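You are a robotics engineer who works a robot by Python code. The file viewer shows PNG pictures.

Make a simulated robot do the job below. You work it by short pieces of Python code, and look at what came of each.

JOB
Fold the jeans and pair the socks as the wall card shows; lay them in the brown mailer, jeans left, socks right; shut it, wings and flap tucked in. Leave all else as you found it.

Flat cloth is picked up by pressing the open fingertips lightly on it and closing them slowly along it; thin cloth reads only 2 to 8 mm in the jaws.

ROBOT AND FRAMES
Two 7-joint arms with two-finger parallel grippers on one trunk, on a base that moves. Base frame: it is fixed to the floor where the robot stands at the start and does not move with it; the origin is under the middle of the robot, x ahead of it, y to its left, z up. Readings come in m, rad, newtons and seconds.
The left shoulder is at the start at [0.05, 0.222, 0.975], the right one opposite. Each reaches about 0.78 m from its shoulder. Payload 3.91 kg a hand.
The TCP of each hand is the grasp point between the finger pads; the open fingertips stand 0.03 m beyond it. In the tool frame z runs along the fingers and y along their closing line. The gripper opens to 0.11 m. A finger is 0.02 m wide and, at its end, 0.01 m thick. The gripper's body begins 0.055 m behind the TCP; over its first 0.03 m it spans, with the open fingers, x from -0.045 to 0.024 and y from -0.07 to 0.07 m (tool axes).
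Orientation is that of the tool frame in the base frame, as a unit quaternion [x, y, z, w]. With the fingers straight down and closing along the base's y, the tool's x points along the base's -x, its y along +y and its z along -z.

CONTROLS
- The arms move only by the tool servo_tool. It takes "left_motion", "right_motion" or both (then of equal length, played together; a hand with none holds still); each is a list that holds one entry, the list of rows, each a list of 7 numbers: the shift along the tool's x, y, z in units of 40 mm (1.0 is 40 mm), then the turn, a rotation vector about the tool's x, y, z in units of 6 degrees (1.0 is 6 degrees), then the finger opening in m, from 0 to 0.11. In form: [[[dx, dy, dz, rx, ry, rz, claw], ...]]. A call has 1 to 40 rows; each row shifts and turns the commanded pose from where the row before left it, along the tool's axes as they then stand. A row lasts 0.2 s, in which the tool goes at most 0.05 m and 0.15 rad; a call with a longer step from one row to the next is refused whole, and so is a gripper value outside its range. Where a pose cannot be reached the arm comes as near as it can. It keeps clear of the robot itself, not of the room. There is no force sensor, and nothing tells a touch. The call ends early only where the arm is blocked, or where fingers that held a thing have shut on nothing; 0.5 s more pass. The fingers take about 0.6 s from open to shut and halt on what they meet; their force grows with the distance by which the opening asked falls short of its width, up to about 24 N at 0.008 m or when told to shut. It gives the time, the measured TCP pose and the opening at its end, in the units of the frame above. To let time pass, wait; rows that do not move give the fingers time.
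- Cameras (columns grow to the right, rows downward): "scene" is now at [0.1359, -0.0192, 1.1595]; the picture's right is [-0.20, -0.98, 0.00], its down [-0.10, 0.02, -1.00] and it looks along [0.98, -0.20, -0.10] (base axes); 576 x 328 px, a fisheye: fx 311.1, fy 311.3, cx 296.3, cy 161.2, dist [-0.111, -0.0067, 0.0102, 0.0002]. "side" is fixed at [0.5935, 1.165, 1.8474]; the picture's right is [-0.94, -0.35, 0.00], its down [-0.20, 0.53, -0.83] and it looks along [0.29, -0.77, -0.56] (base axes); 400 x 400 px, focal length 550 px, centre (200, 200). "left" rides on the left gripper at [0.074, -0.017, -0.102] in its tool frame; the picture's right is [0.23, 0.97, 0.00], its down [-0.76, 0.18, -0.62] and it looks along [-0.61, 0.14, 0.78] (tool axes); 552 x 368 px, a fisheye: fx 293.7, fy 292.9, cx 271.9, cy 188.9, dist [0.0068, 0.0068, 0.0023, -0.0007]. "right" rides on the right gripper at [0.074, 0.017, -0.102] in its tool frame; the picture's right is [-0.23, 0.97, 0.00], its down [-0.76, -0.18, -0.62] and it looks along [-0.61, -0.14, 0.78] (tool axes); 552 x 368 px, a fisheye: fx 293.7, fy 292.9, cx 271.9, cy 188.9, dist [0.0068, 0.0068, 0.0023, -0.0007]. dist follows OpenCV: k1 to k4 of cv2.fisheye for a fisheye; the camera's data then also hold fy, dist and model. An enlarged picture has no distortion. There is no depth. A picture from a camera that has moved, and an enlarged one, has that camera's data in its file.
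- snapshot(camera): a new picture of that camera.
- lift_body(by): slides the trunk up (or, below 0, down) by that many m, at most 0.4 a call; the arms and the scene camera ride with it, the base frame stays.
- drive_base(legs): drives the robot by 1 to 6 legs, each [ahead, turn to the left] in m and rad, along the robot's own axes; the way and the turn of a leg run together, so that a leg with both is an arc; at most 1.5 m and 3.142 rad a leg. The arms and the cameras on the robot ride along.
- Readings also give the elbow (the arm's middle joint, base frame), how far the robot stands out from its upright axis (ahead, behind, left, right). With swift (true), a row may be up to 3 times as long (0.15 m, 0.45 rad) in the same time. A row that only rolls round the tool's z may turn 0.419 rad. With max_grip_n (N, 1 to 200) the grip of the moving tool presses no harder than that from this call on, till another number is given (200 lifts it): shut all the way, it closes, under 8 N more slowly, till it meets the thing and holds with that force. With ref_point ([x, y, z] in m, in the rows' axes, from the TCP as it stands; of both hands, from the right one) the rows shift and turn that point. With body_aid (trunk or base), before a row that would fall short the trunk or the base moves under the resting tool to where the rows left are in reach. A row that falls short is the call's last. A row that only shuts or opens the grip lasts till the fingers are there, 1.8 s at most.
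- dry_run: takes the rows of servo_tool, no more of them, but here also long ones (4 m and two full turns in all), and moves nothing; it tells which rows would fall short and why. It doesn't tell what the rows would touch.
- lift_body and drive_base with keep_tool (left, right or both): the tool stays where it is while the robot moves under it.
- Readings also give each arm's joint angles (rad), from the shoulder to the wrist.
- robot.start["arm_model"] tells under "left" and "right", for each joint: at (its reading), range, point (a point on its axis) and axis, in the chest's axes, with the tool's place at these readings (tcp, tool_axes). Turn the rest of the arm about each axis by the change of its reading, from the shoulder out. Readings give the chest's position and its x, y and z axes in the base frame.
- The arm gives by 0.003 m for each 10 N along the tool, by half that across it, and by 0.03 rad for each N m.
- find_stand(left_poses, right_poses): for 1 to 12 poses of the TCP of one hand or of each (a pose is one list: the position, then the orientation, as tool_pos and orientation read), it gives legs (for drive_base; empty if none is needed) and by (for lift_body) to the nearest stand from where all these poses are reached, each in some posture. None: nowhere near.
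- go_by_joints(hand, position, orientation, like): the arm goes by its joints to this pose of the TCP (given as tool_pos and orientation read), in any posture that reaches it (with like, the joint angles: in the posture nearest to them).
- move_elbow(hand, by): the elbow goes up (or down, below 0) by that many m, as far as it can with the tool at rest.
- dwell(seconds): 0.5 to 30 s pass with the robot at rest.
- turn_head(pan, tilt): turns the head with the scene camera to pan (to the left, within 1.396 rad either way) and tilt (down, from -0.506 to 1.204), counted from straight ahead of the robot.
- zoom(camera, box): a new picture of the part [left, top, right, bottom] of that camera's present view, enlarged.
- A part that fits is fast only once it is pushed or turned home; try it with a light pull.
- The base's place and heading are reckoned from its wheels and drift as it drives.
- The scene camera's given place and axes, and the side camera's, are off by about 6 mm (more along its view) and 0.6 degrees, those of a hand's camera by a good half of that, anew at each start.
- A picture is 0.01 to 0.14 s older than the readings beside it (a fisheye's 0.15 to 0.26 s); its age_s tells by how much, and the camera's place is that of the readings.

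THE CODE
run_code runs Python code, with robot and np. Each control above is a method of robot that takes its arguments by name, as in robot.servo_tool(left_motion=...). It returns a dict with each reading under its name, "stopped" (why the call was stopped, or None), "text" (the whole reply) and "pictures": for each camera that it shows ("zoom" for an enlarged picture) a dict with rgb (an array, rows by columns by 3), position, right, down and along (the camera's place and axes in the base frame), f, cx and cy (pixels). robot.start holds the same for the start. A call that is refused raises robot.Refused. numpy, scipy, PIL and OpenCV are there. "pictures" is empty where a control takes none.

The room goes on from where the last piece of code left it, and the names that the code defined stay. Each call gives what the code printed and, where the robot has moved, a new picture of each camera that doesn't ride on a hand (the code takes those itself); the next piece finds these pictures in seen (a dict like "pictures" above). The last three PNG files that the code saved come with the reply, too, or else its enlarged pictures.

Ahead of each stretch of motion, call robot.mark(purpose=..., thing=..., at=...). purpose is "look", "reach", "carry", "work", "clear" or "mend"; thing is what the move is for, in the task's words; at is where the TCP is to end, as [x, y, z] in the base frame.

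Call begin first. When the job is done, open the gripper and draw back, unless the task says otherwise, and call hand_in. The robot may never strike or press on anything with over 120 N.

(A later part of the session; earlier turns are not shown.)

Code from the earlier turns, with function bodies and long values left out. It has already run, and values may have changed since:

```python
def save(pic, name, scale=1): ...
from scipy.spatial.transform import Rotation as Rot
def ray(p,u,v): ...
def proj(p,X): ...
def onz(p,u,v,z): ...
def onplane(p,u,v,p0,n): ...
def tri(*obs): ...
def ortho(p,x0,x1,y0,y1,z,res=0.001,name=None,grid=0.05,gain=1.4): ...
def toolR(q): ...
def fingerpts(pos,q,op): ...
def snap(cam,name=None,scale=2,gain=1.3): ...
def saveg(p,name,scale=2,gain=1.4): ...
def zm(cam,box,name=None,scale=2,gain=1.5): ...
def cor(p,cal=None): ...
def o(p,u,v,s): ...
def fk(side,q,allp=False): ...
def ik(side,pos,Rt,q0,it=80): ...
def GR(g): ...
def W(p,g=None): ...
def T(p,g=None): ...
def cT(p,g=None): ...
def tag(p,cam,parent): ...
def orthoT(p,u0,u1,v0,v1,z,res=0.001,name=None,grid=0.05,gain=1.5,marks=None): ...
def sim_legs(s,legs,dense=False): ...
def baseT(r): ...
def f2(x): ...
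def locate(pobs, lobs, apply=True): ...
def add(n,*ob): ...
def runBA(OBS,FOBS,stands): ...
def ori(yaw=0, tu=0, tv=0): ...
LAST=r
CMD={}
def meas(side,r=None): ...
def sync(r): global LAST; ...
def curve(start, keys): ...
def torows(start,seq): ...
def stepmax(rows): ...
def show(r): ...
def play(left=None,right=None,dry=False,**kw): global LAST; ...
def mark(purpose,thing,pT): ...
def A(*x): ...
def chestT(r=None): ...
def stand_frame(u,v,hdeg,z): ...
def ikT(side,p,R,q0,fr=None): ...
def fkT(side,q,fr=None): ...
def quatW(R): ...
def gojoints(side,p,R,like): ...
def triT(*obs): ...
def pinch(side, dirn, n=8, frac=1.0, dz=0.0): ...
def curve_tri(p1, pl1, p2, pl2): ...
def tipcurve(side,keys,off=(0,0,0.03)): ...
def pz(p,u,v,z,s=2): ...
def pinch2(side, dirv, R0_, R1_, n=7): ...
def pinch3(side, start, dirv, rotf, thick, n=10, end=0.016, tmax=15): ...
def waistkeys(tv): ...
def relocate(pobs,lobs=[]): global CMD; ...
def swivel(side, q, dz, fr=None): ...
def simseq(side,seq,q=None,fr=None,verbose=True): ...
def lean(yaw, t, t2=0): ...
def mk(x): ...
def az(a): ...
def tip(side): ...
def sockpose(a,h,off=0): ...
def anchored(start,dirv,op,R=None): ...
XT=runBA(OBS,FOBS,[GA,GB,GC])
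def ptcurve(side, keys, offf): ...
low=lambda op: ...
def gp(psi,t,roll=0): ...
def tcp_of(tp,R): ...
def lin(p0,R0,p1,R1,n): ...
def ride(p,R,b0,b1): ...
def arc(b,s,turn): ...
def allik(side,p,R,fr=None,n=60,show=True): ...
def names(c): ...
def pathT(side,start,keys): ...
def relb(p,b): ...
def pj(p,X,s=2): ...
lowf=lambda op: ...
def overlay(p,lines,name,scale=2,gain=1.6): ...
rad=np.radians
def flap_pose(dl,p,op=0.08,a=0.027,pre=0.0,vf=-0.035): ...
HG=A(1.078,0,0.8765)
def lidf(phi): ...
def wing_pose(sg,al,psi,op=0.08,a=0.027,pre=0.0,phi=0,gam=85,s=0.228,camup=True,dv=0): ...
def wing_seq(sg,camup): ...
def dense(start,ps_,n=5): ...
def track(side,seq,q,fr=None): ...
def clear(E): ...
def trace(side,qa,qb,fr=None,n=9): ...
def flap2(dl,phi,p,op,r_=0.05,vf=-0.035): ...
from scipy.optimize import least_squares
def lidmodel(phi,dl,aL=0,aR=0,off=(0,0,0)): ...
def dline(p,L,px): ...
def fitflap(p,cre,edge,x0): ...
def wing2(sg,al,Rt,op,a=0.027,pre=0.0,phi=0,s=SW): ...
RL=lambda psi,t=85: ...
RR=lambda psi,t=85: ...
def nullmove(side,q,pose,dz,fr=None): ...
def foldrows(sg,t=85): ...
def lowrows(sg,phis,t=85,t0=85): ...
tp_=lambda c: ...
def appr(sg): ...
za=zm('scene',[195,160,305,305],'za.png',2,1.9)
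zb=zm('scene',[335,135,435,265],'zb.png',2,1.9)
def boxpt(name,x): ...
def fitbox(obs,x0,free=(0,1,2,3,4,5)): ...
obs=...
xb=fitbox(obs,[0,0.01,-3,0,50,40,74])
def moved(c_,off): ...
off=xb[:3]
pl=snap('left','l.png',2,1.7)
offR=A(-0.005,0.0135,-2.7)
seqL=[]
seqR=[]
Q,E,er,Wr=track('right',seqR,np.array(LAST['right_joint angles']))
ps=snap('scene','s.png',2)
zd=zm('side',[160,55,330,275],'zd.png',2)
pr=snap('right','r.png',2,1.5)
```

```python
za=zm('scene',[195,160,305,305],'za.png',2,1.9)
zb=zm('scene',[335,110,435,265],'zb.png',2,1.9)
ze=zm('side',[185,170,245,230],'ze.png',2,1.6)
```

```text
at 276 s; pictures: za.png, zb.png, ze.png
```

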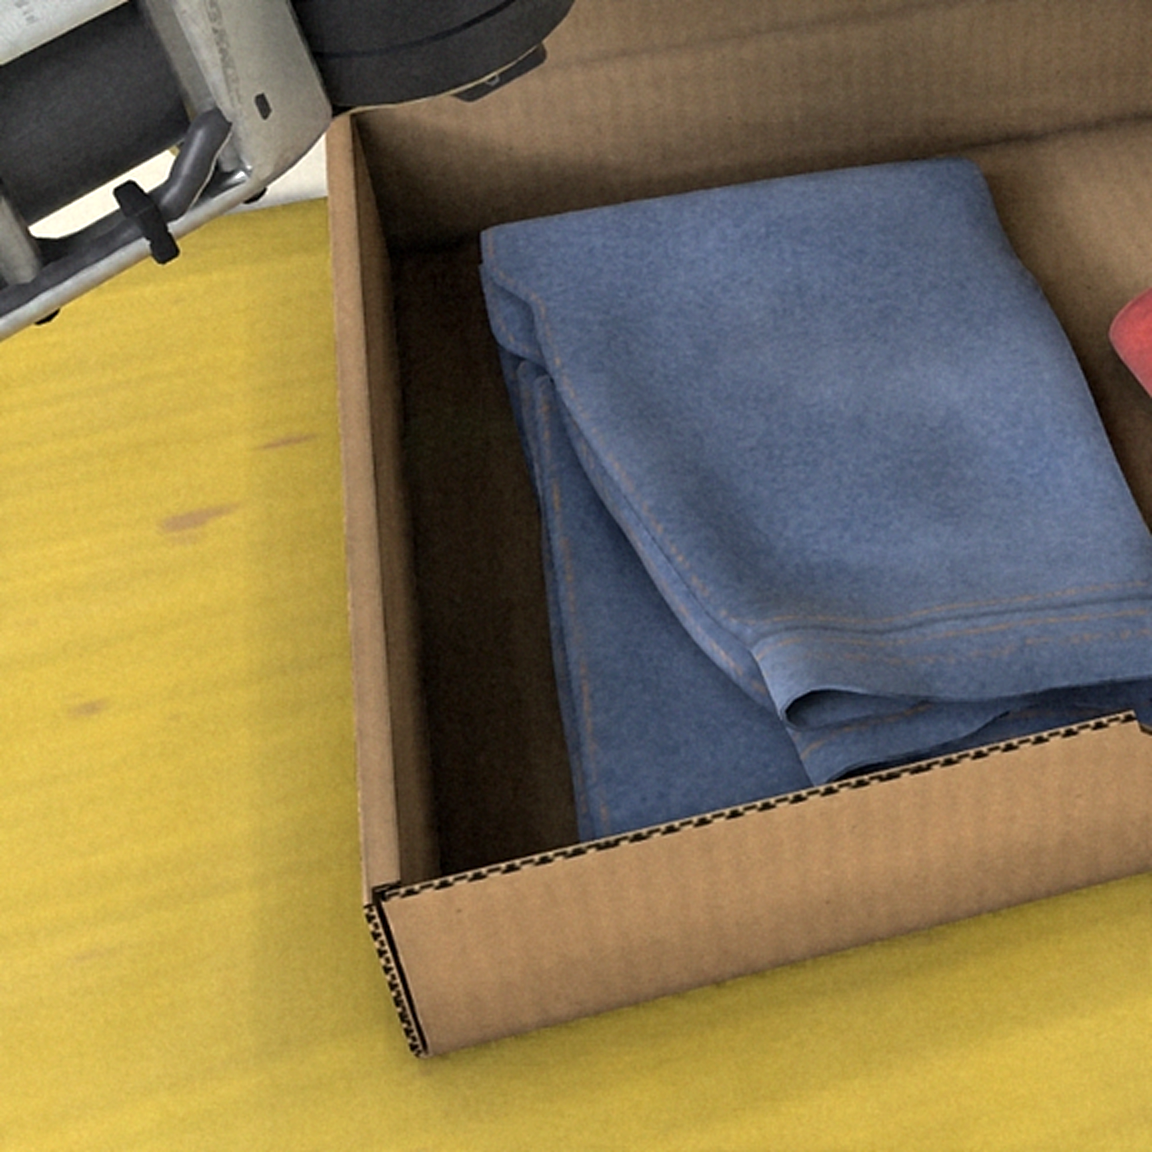

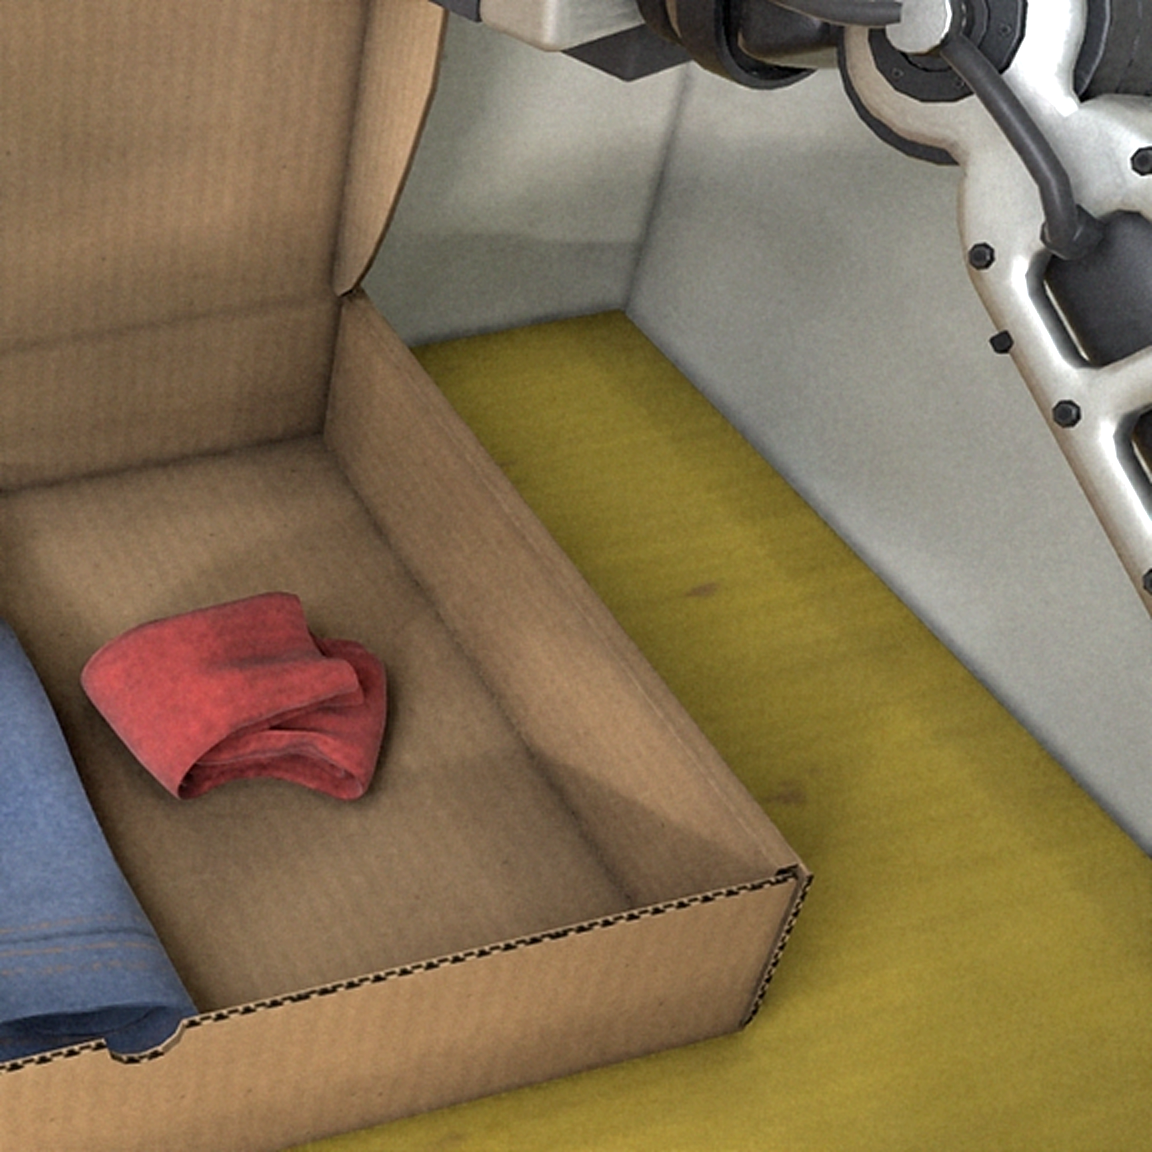

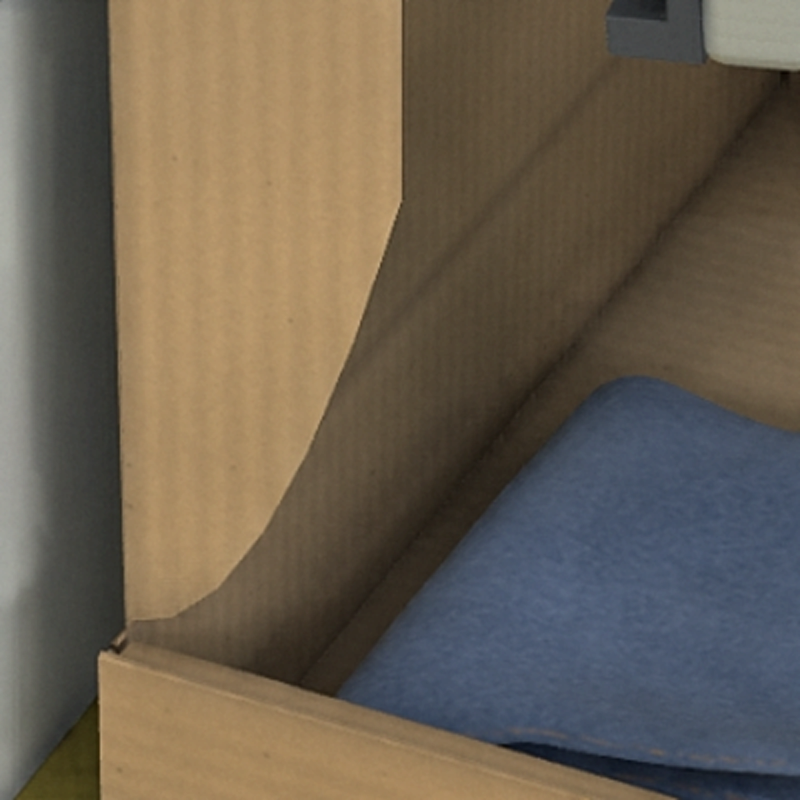

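```python
obs=[(za,'FLtop',365,904),(za,'FLbot',418,1056),(zb,'FRtop',812,878),(zb,'FRbot',745,1026),(zb,'BRbotin',324,434),(pr,'Rw',598,122),(zd,'Lcr',210,265),(zd,'Rcr',403,90),(zd,'Lw',291,313),(zd,'Rw',466,133),(ps,'Rw',757,122)]
xb=fitbox(obs,[0,0.0,0,0,95,95,74])
def corot(c_,dphi,keep=True,pt=(0,0,0.03)):
    """carry the pose c_ about the hinge by dphi; keep=True keeps the tool's orientation and moves only the point pt"""
    Ry=Rot.from_euler('y',-dphi,degrees=True); P_=c_[0]+c_[1].apply(pt); P2=Ry.apply(P_-HG)+HG
    R_=c_[1] if keep is True else Rot.from_euler('y',-dphi*keep,degrees=True)*c_[1]
    return (P2-R_.apply(pt),R_,c_[2])
L0,Rr0=CMD['left'],CMD['right']
ph=[1.5,5,10,15.5,21,26,29,30]
seqL=[corot(L0,f_,pt=(0,0,0.018)) for f_ in ph]; seqR=[corot(Rr0,f_,pt=(0,0.03,0.03)) for f_ in ph]
print((Rr0[0]+Rr0[1].apply((0,0.03,0.03))).round(4))
for side,sq in(('left',seqL+[corot(L0,f_,pt=(0,0,0.018)) for f_ in (35,40,45,50,55)]),('right',seqR+[corot(Rr0,f_,pt=(0,0.03,0.03)) for f_ in (35,40,45,50,55)])):
    Q,E,er,Wr=track(side,sq,np.array(LAST[side+'_joint angles'])); print(side,np.round(clear(E),3),er.max(),Q[-1].round(2))
# flap tip in the left tool's frame
for f_ in (30,40,45,50,55):
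    c_=corot(L0,f_,pt=(0,0,0.018)); K_=lidmodel(f_,74)['edge'][0]; print(f_,c_[1].inv().apply(K_-c_[0]).round(3), c_[1].inv().apply(lidmodel(f_,74)['wl'][5]-c_[0]).round(3))
```

```text
[-0.0029  0.0052 -0.8508 -0.7326 98.8433 95.4019 74.    ] res mm [-0.6 -0.8  0.1 -0.5  0.6 -0.6  2.4  0.4 -0.2  0.2 -0.2  1.4 -1.8  2.2
 -1.5  0.4  0.4  0.3  0.1  2.2  1.1  0. ]
[ 1.0374 -0.3292  1.0965]
left [0.705 0.136] 0.00017867006106390463 [ 0.86  0.23 -1.57  1.72 -0.62 -1.6   1.63]
right [0.058 0.095] 0.00011186480950353748 [-0.26  0.65  0.11  1.95 -1.97  0.23 -0.51]
30 [-0.065 -0.02  -0.049] [-0.064  0.069  0.039]
40 [-0.053 -0.019 -0.059] [-0.066  0.07   0.028]
45 [-0.046 -0.018 -0.064] [-0.066  0.07   0.023]
50 [-0.039 -0.018 -0.067] [-0.065  0.071  0.017]
55 [-0.032 -0.018 -0.071] [-0.064  0.072  0.011]
at 276 s; pictures: none, as the robot has not moved
```

```python
ph=[1.5,5,10,16,22,27,30.5,32]
seqL=[corot(L0,f_,pt=(0,0,0.018)) for f_ in ph]; seqR=[corot(Rr0,f_,pt=(0,0.03,0.03)) for f_ in ph]
mark('work','lid',tuple(corot(L0,50,pt=(0,0,0.018))[0]))
r=play(seqL,seqR)
ps=snap('scene','s.png',2); zd=zm('side',[170,80,340,280],'zd.png',2); pr=snap('right','r.png',2,1.5)
overlay(ps,list(lidmodel(31,74,98,95,xb[:3]).values()),'s.png')
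```

```text
t 277.7 stopped: None chest z 1.2035
left pos [0.9036 0.0262 1.0461] err mm [1.3 1.7 6. ] rot err [-1.  -1.6  0.5] open 0.003 q [1.0, 0.22, -1.428, 1.703, -0.485, -1.534, 1.517] elbow [0.655 0.287 1.047]
right pos [ 0.8897 -0.3097  1.0468] err mm [-0.7 -1.8  2.6] rot err [-0.   0.1 -0.5] open 0.0607 q [0.044, 0.579, 0.154, 1.937, -2.196, 0.545, -0.288] elbow [ 0.439 -0.37   0.957]
at 278 s; pictures: scene, side, zd.png, r.png, s.png
```

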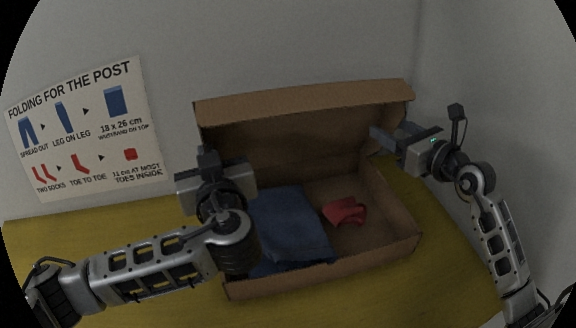

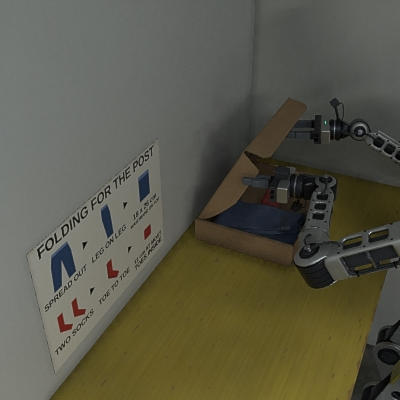

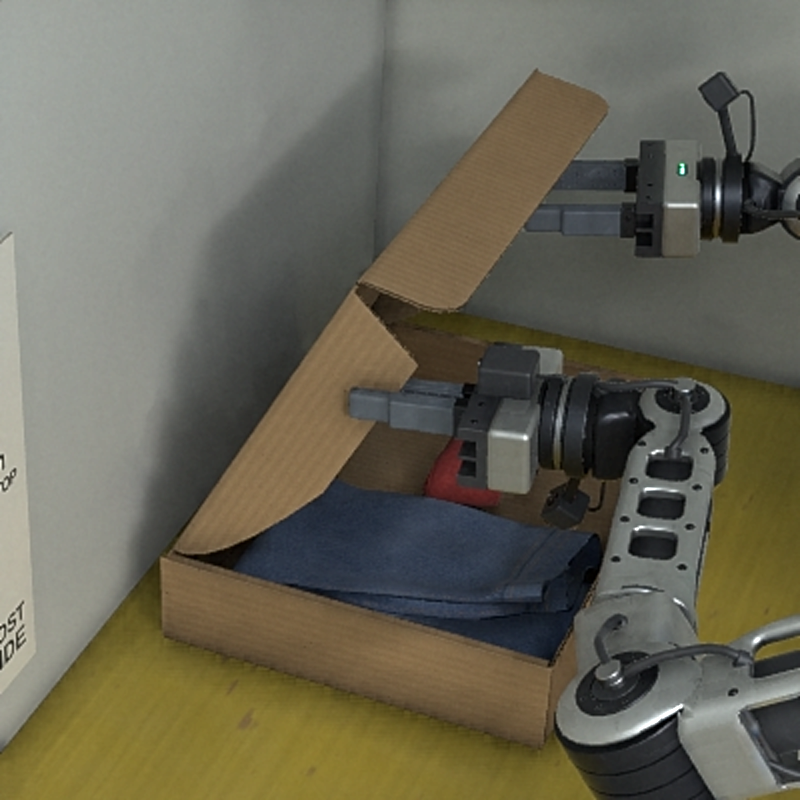

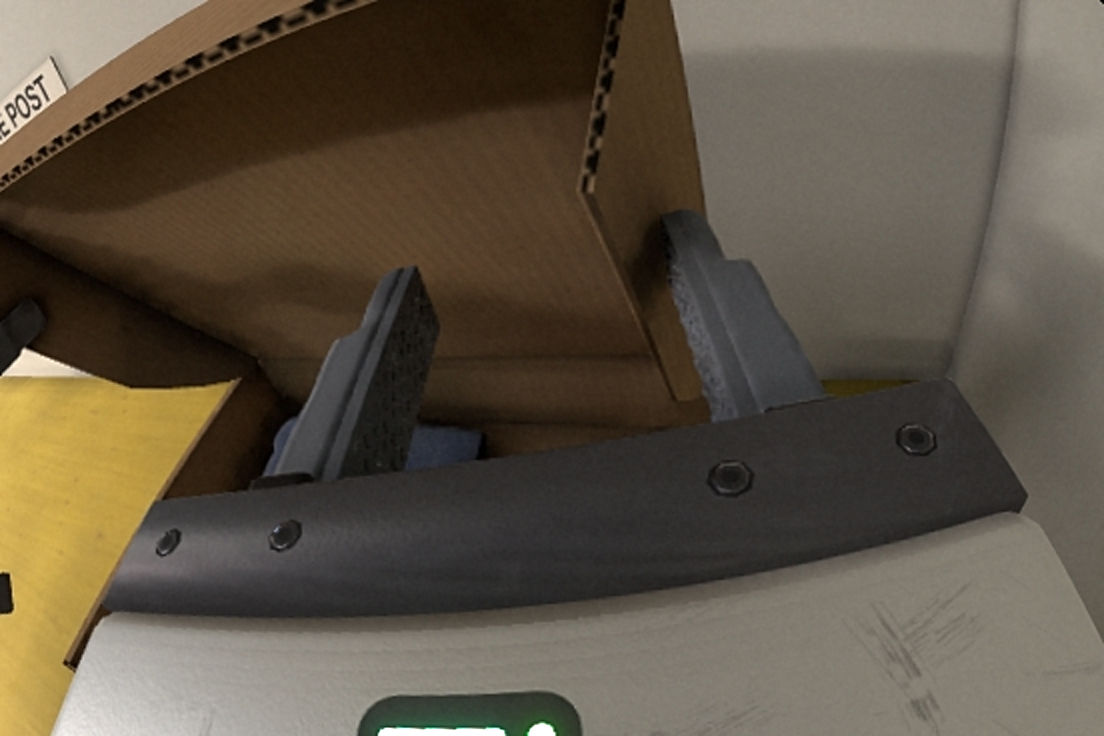

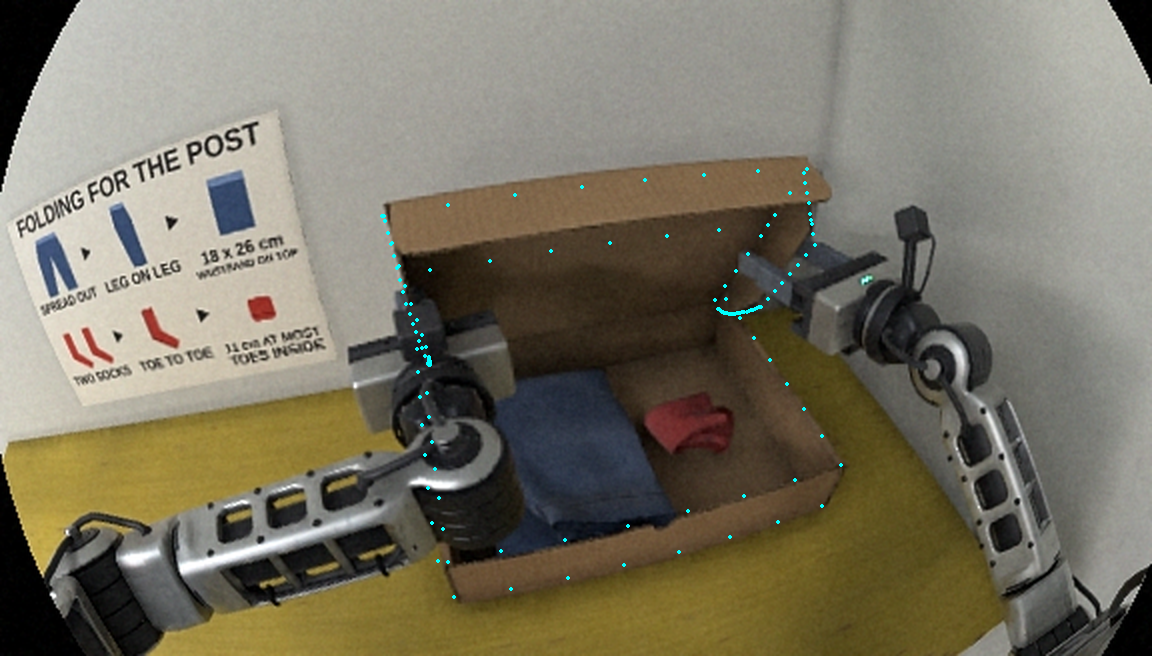

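```python
ze=zm('side',[188,190,238,240],'ze.png',2,1.6)
zb=zm('scene',[345,130,400,185],'zb.png',2,2.2)
z3=zm('right',[85,150,155,220],'z3.png',2,2.2)
```

```text
at 278 s; pictures: ze.png, zb.png, z3.png
```

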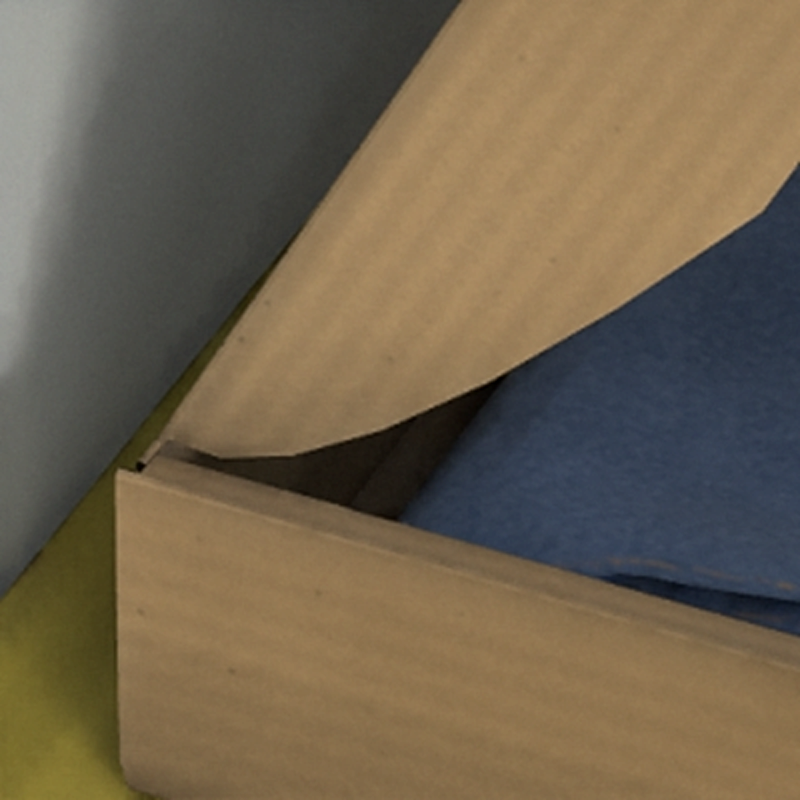

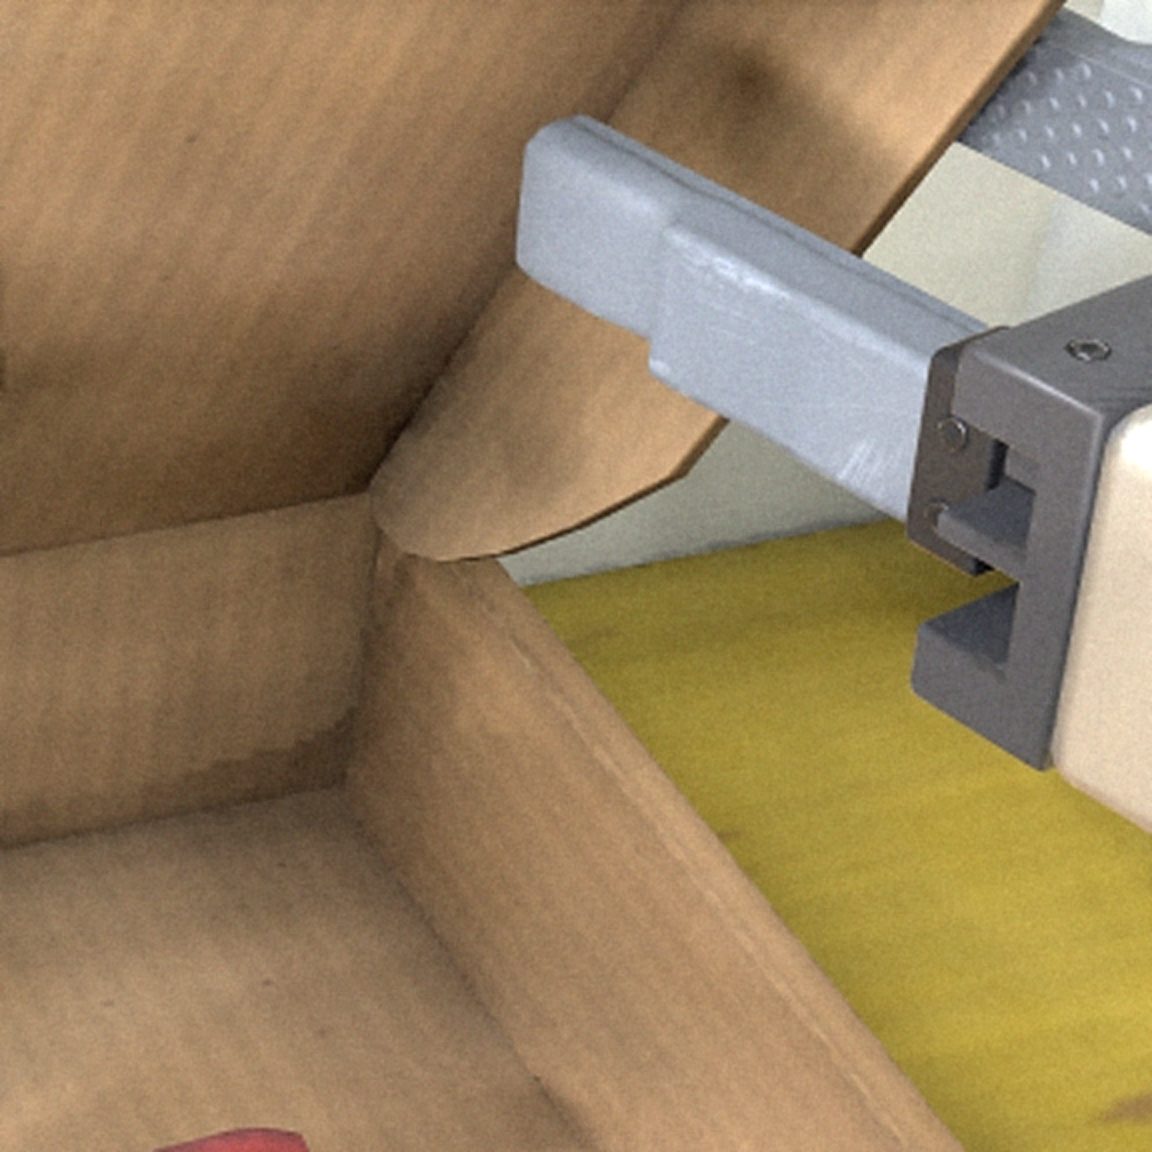

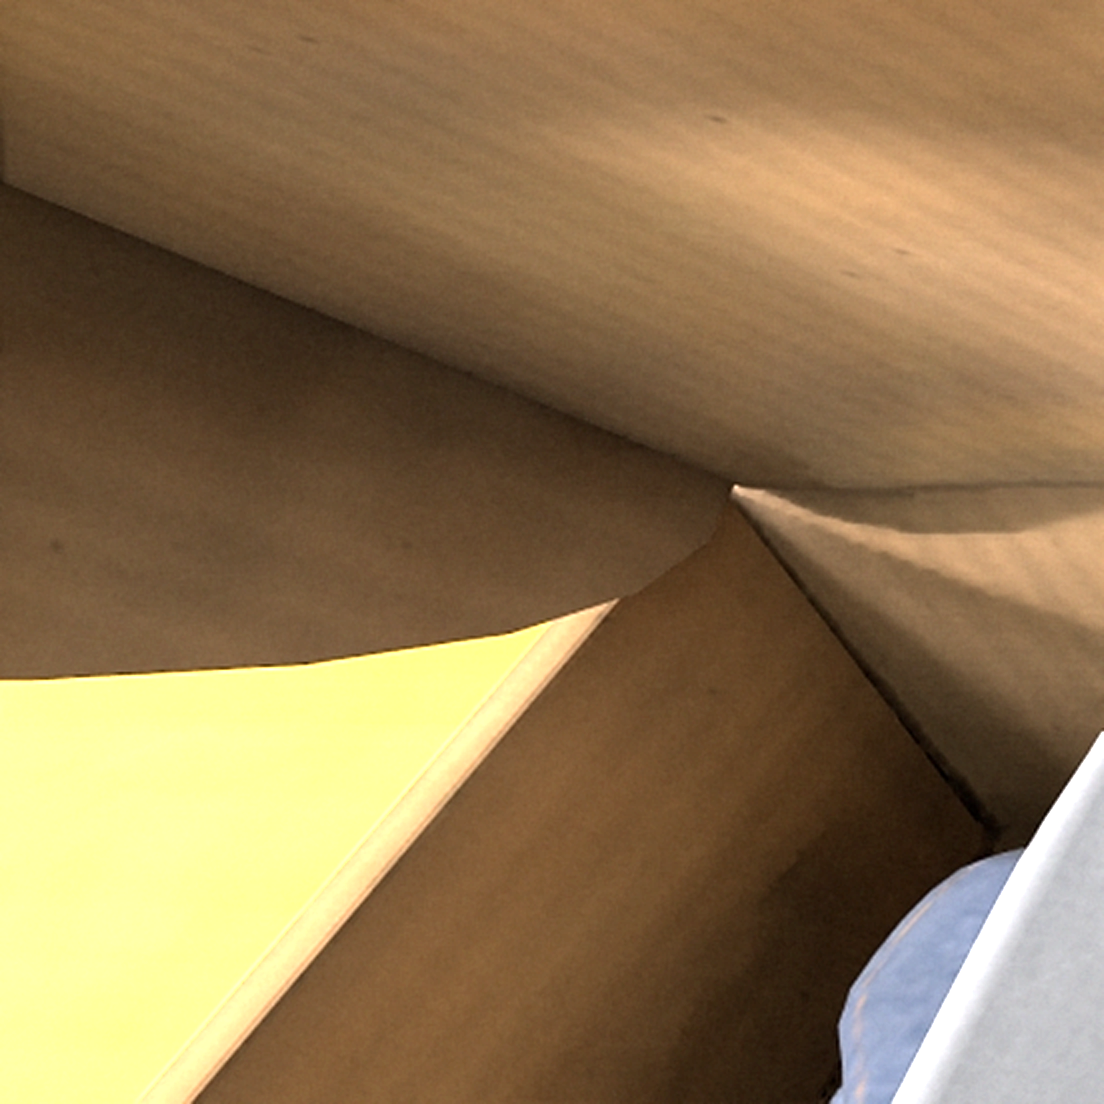

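```python
ph=[33,36,40.5,45,49,51.5,52.5]
seqL=[];seqR=[]
for f_ in ph:
    c_=corot(L0,f_,pt=(0,0,0.018)); seqL.append((c_[0]+A(-0.002,-0.0015,0),c_[1],0.0065))
    c_=corot(Rr0,f_,pt=(0,0.03,0.03)); seqR.append((c_[0]+A(-0.002,0,0),c_[1],c_[2]))
r=play(seqL,seqR)
ps=snap('scene','s.png',2); zd=zm('side',[180,100,350,280],'zd.png',2); pr=snap('right','r.png',2,1.5)
overlay(ps,list(lidmodel(48,74,98,95,(-0.008,0.003,-0.5)).values()),'s.png')
```

```text
t 279.7 stopped: None chest z 1.2035
left pos [0.855  0.0227 0.9747] err mm [ 1.4 -0.4  0.2] rot err [-0.2 -0.2  0.1] open 0.0067 q [0.876, 0.227, -1.56, 1.723, -0.606, -1.604, 1.618] elbow [0.632 0.289 1.015]
right pos [ 0.8401 -0.3093  0.982 ] err mm [ 0.  -1.4  1.2] rot err [ 0.   0.2 -0.4] open 0.0607 q [-0.237, 0.616, 0.152, 1.972, -2.025, 0.298, -0.464] elbow [ 0.372 -0.379  0.964]
at 280 s; pictures: scene, side, zd.png, r.png, s.png
```

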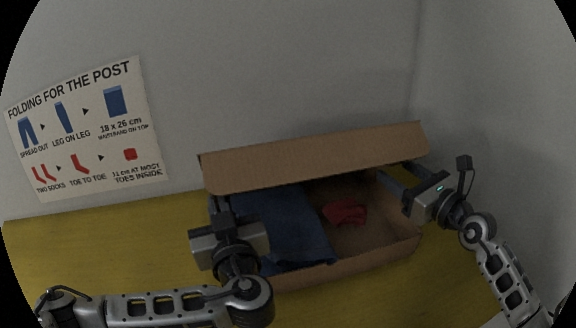

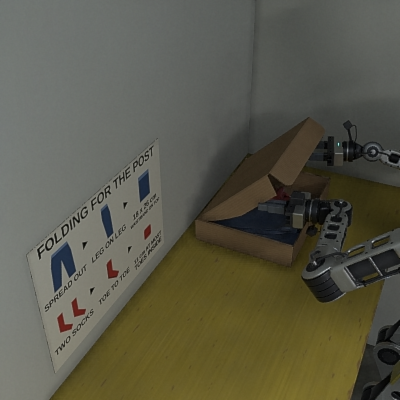

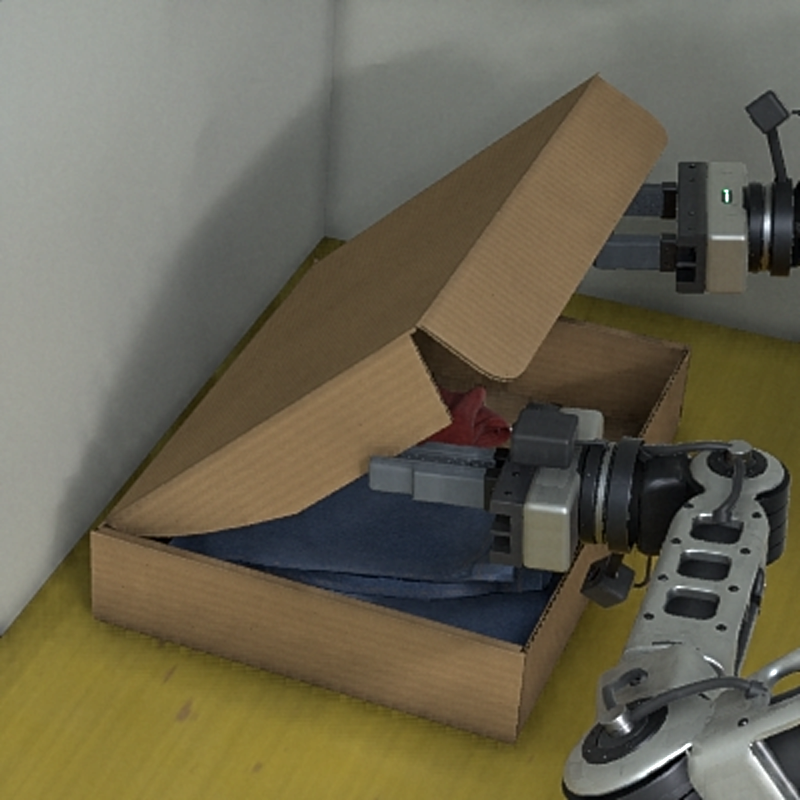

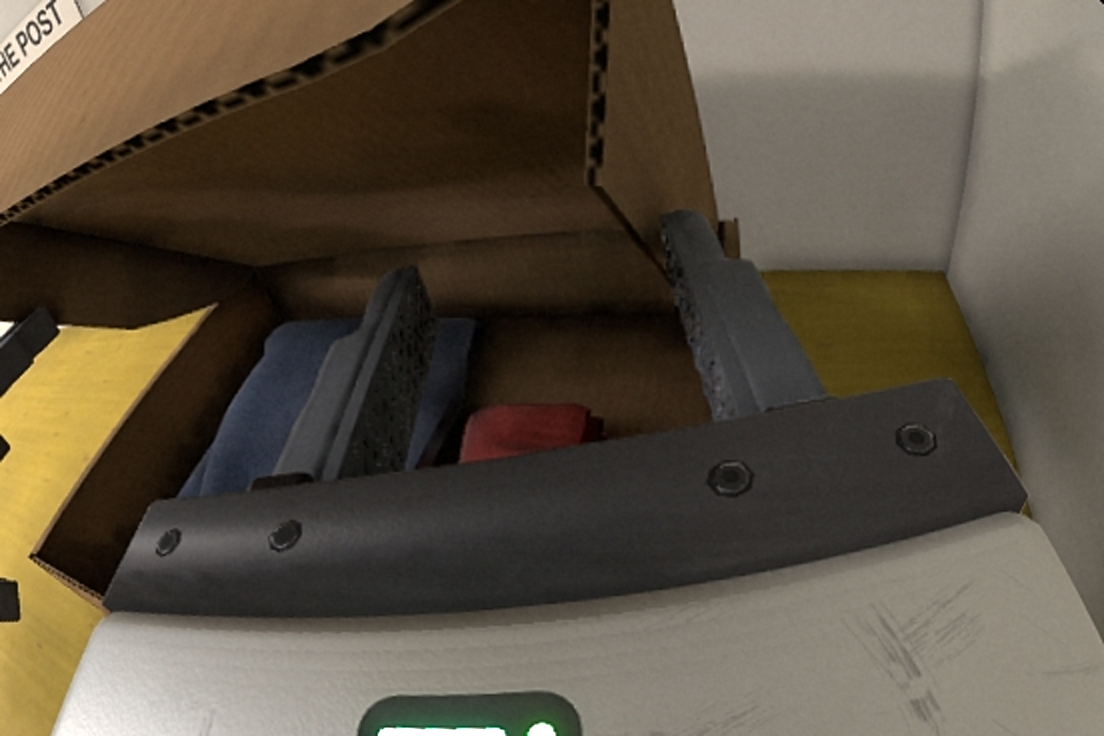

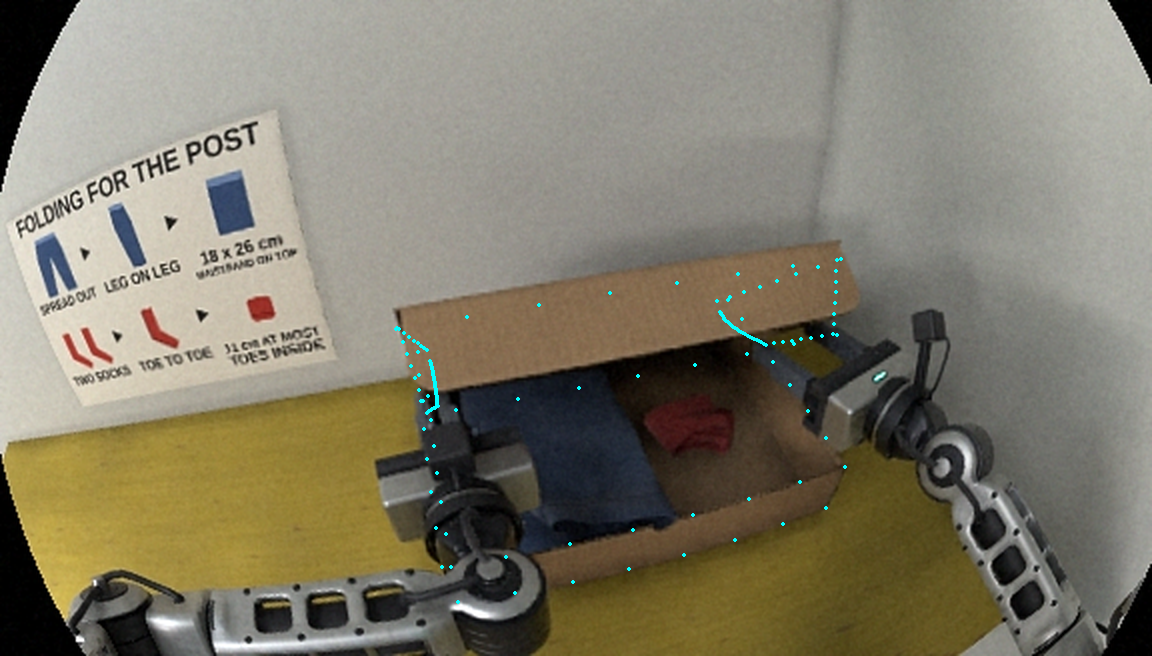

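```python
obs=[(zd,'FLtop',524,652),(zd,'FLbot',515,743),(zd,'BLtop',92,531),(zd,'FRtop',689,349),(ps,'FRtop',842,465),(zd,'Lcr',416,329),(zd,'Rcr',598,76),(zd,'Lw',452,422),(pr,'Rw',594,184),(ps,'Lcr',396,310),(ps,'Rcr',839,241)]
xb=fitbox(obs,[0,0.0,0,45,95,95,74])
def inlid(P_,x):
    c=A(0.93,-0.155,0); Q_=Rot.from_euler('z',-x[2],degrees=True).apply(P_-c-A(x[0],x[1],0))+c-HG; es,en=lidf(x[3]); return A(Q_@es,Q_@en,Q_[1])
for side in('left','right'):
    p_,R_,op_=meas(side); print(side,[inlid(p_+R_.apply([x_,y_,0.03]),xb).round(4) for x_ in(-0.01,0.01) for y_ in (op_/2,-op_/2)])
pl=snap('left','l.png',2,1.9); ze=zm('side',[190,165,300,235],'ze.png',2,1.6); z3=zm('right',[280,70,400,190],'z3.png',2,2.0)
```

```text
[-0.0102  0.0022 -0.1199 44.9817 99.3941 97.9089 74.    ] res mm [-0.3  2.5 -0.2 -0.7 -0.1  1.9 -0.1 -3.   5.1  1.8 -1.6  0.4 -3.  -0.5
 -0.5 -0.2 -0.1  2.4 -0.8  0.2  0.   1. ]
left [array([0.204 , 0.0548, 0.027 ]), array([0.2036, 0.0543, 0.0203]), array([0.1911, 0.0701, 0.0267]), array([0.1906, 0.0695, 0.0201])]
right [array([ 0.201 ,  0.0699, -0.3337]), array([ 0.212 ,  0.0808, -0.275 ]), array([ 0.2139,  0.0546, -0.3333]), array([ 0.2249,  0.0655, -0.2746])]
at 280 s; pictures: l.png, ze.png, z3.png
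```

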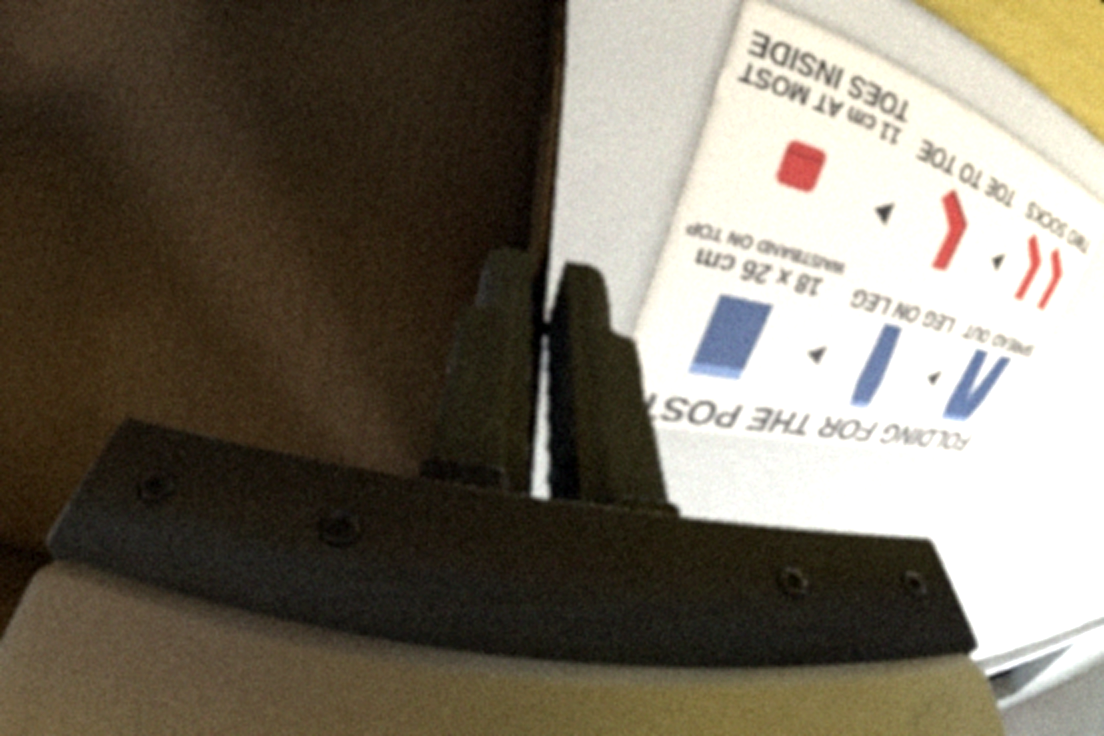

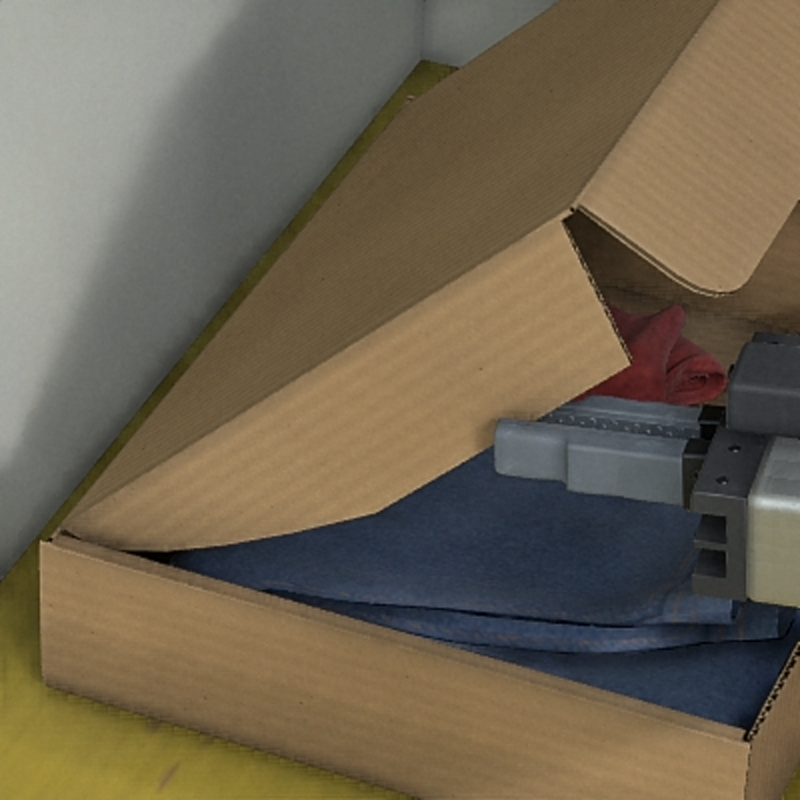

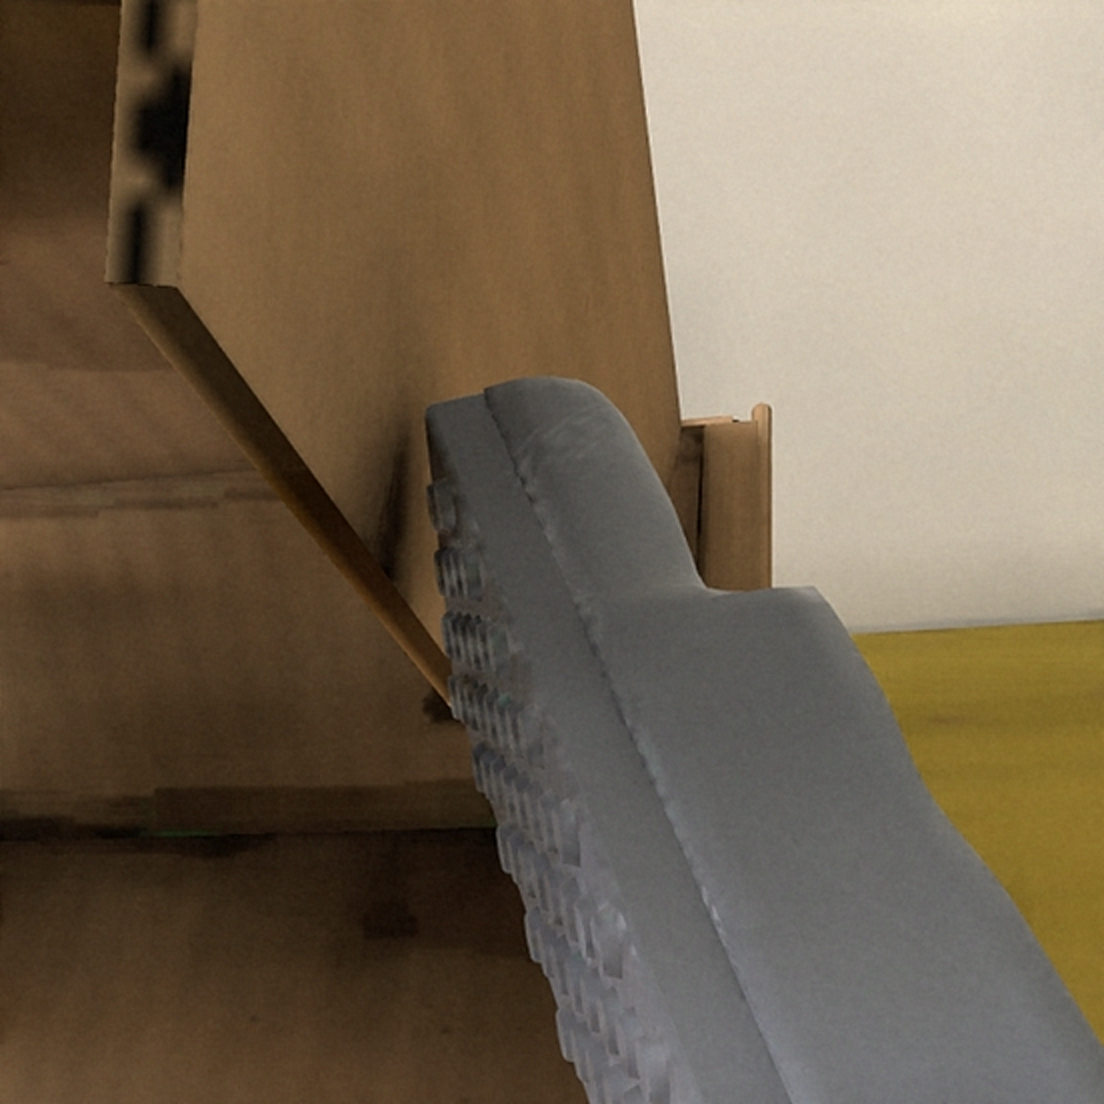

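```python
ze=zm('side',[192,200,242,240],'ze.png',2,1.7)
z3=zm('right',[70,115,150,195],'z3.png',2,2.6)
zb=zm('scene',[190,150,290,300],'zb.png',2,2.0)
p_,R_,op_=meas('left'); print('left cam',p_+R_.apply([0.074,-0.017,-0.102]))
```

```text
left cam [ 0.7495 -0.006   0.9097]
at 280 s; pictures: ze.png, z3.png, zb.png
```

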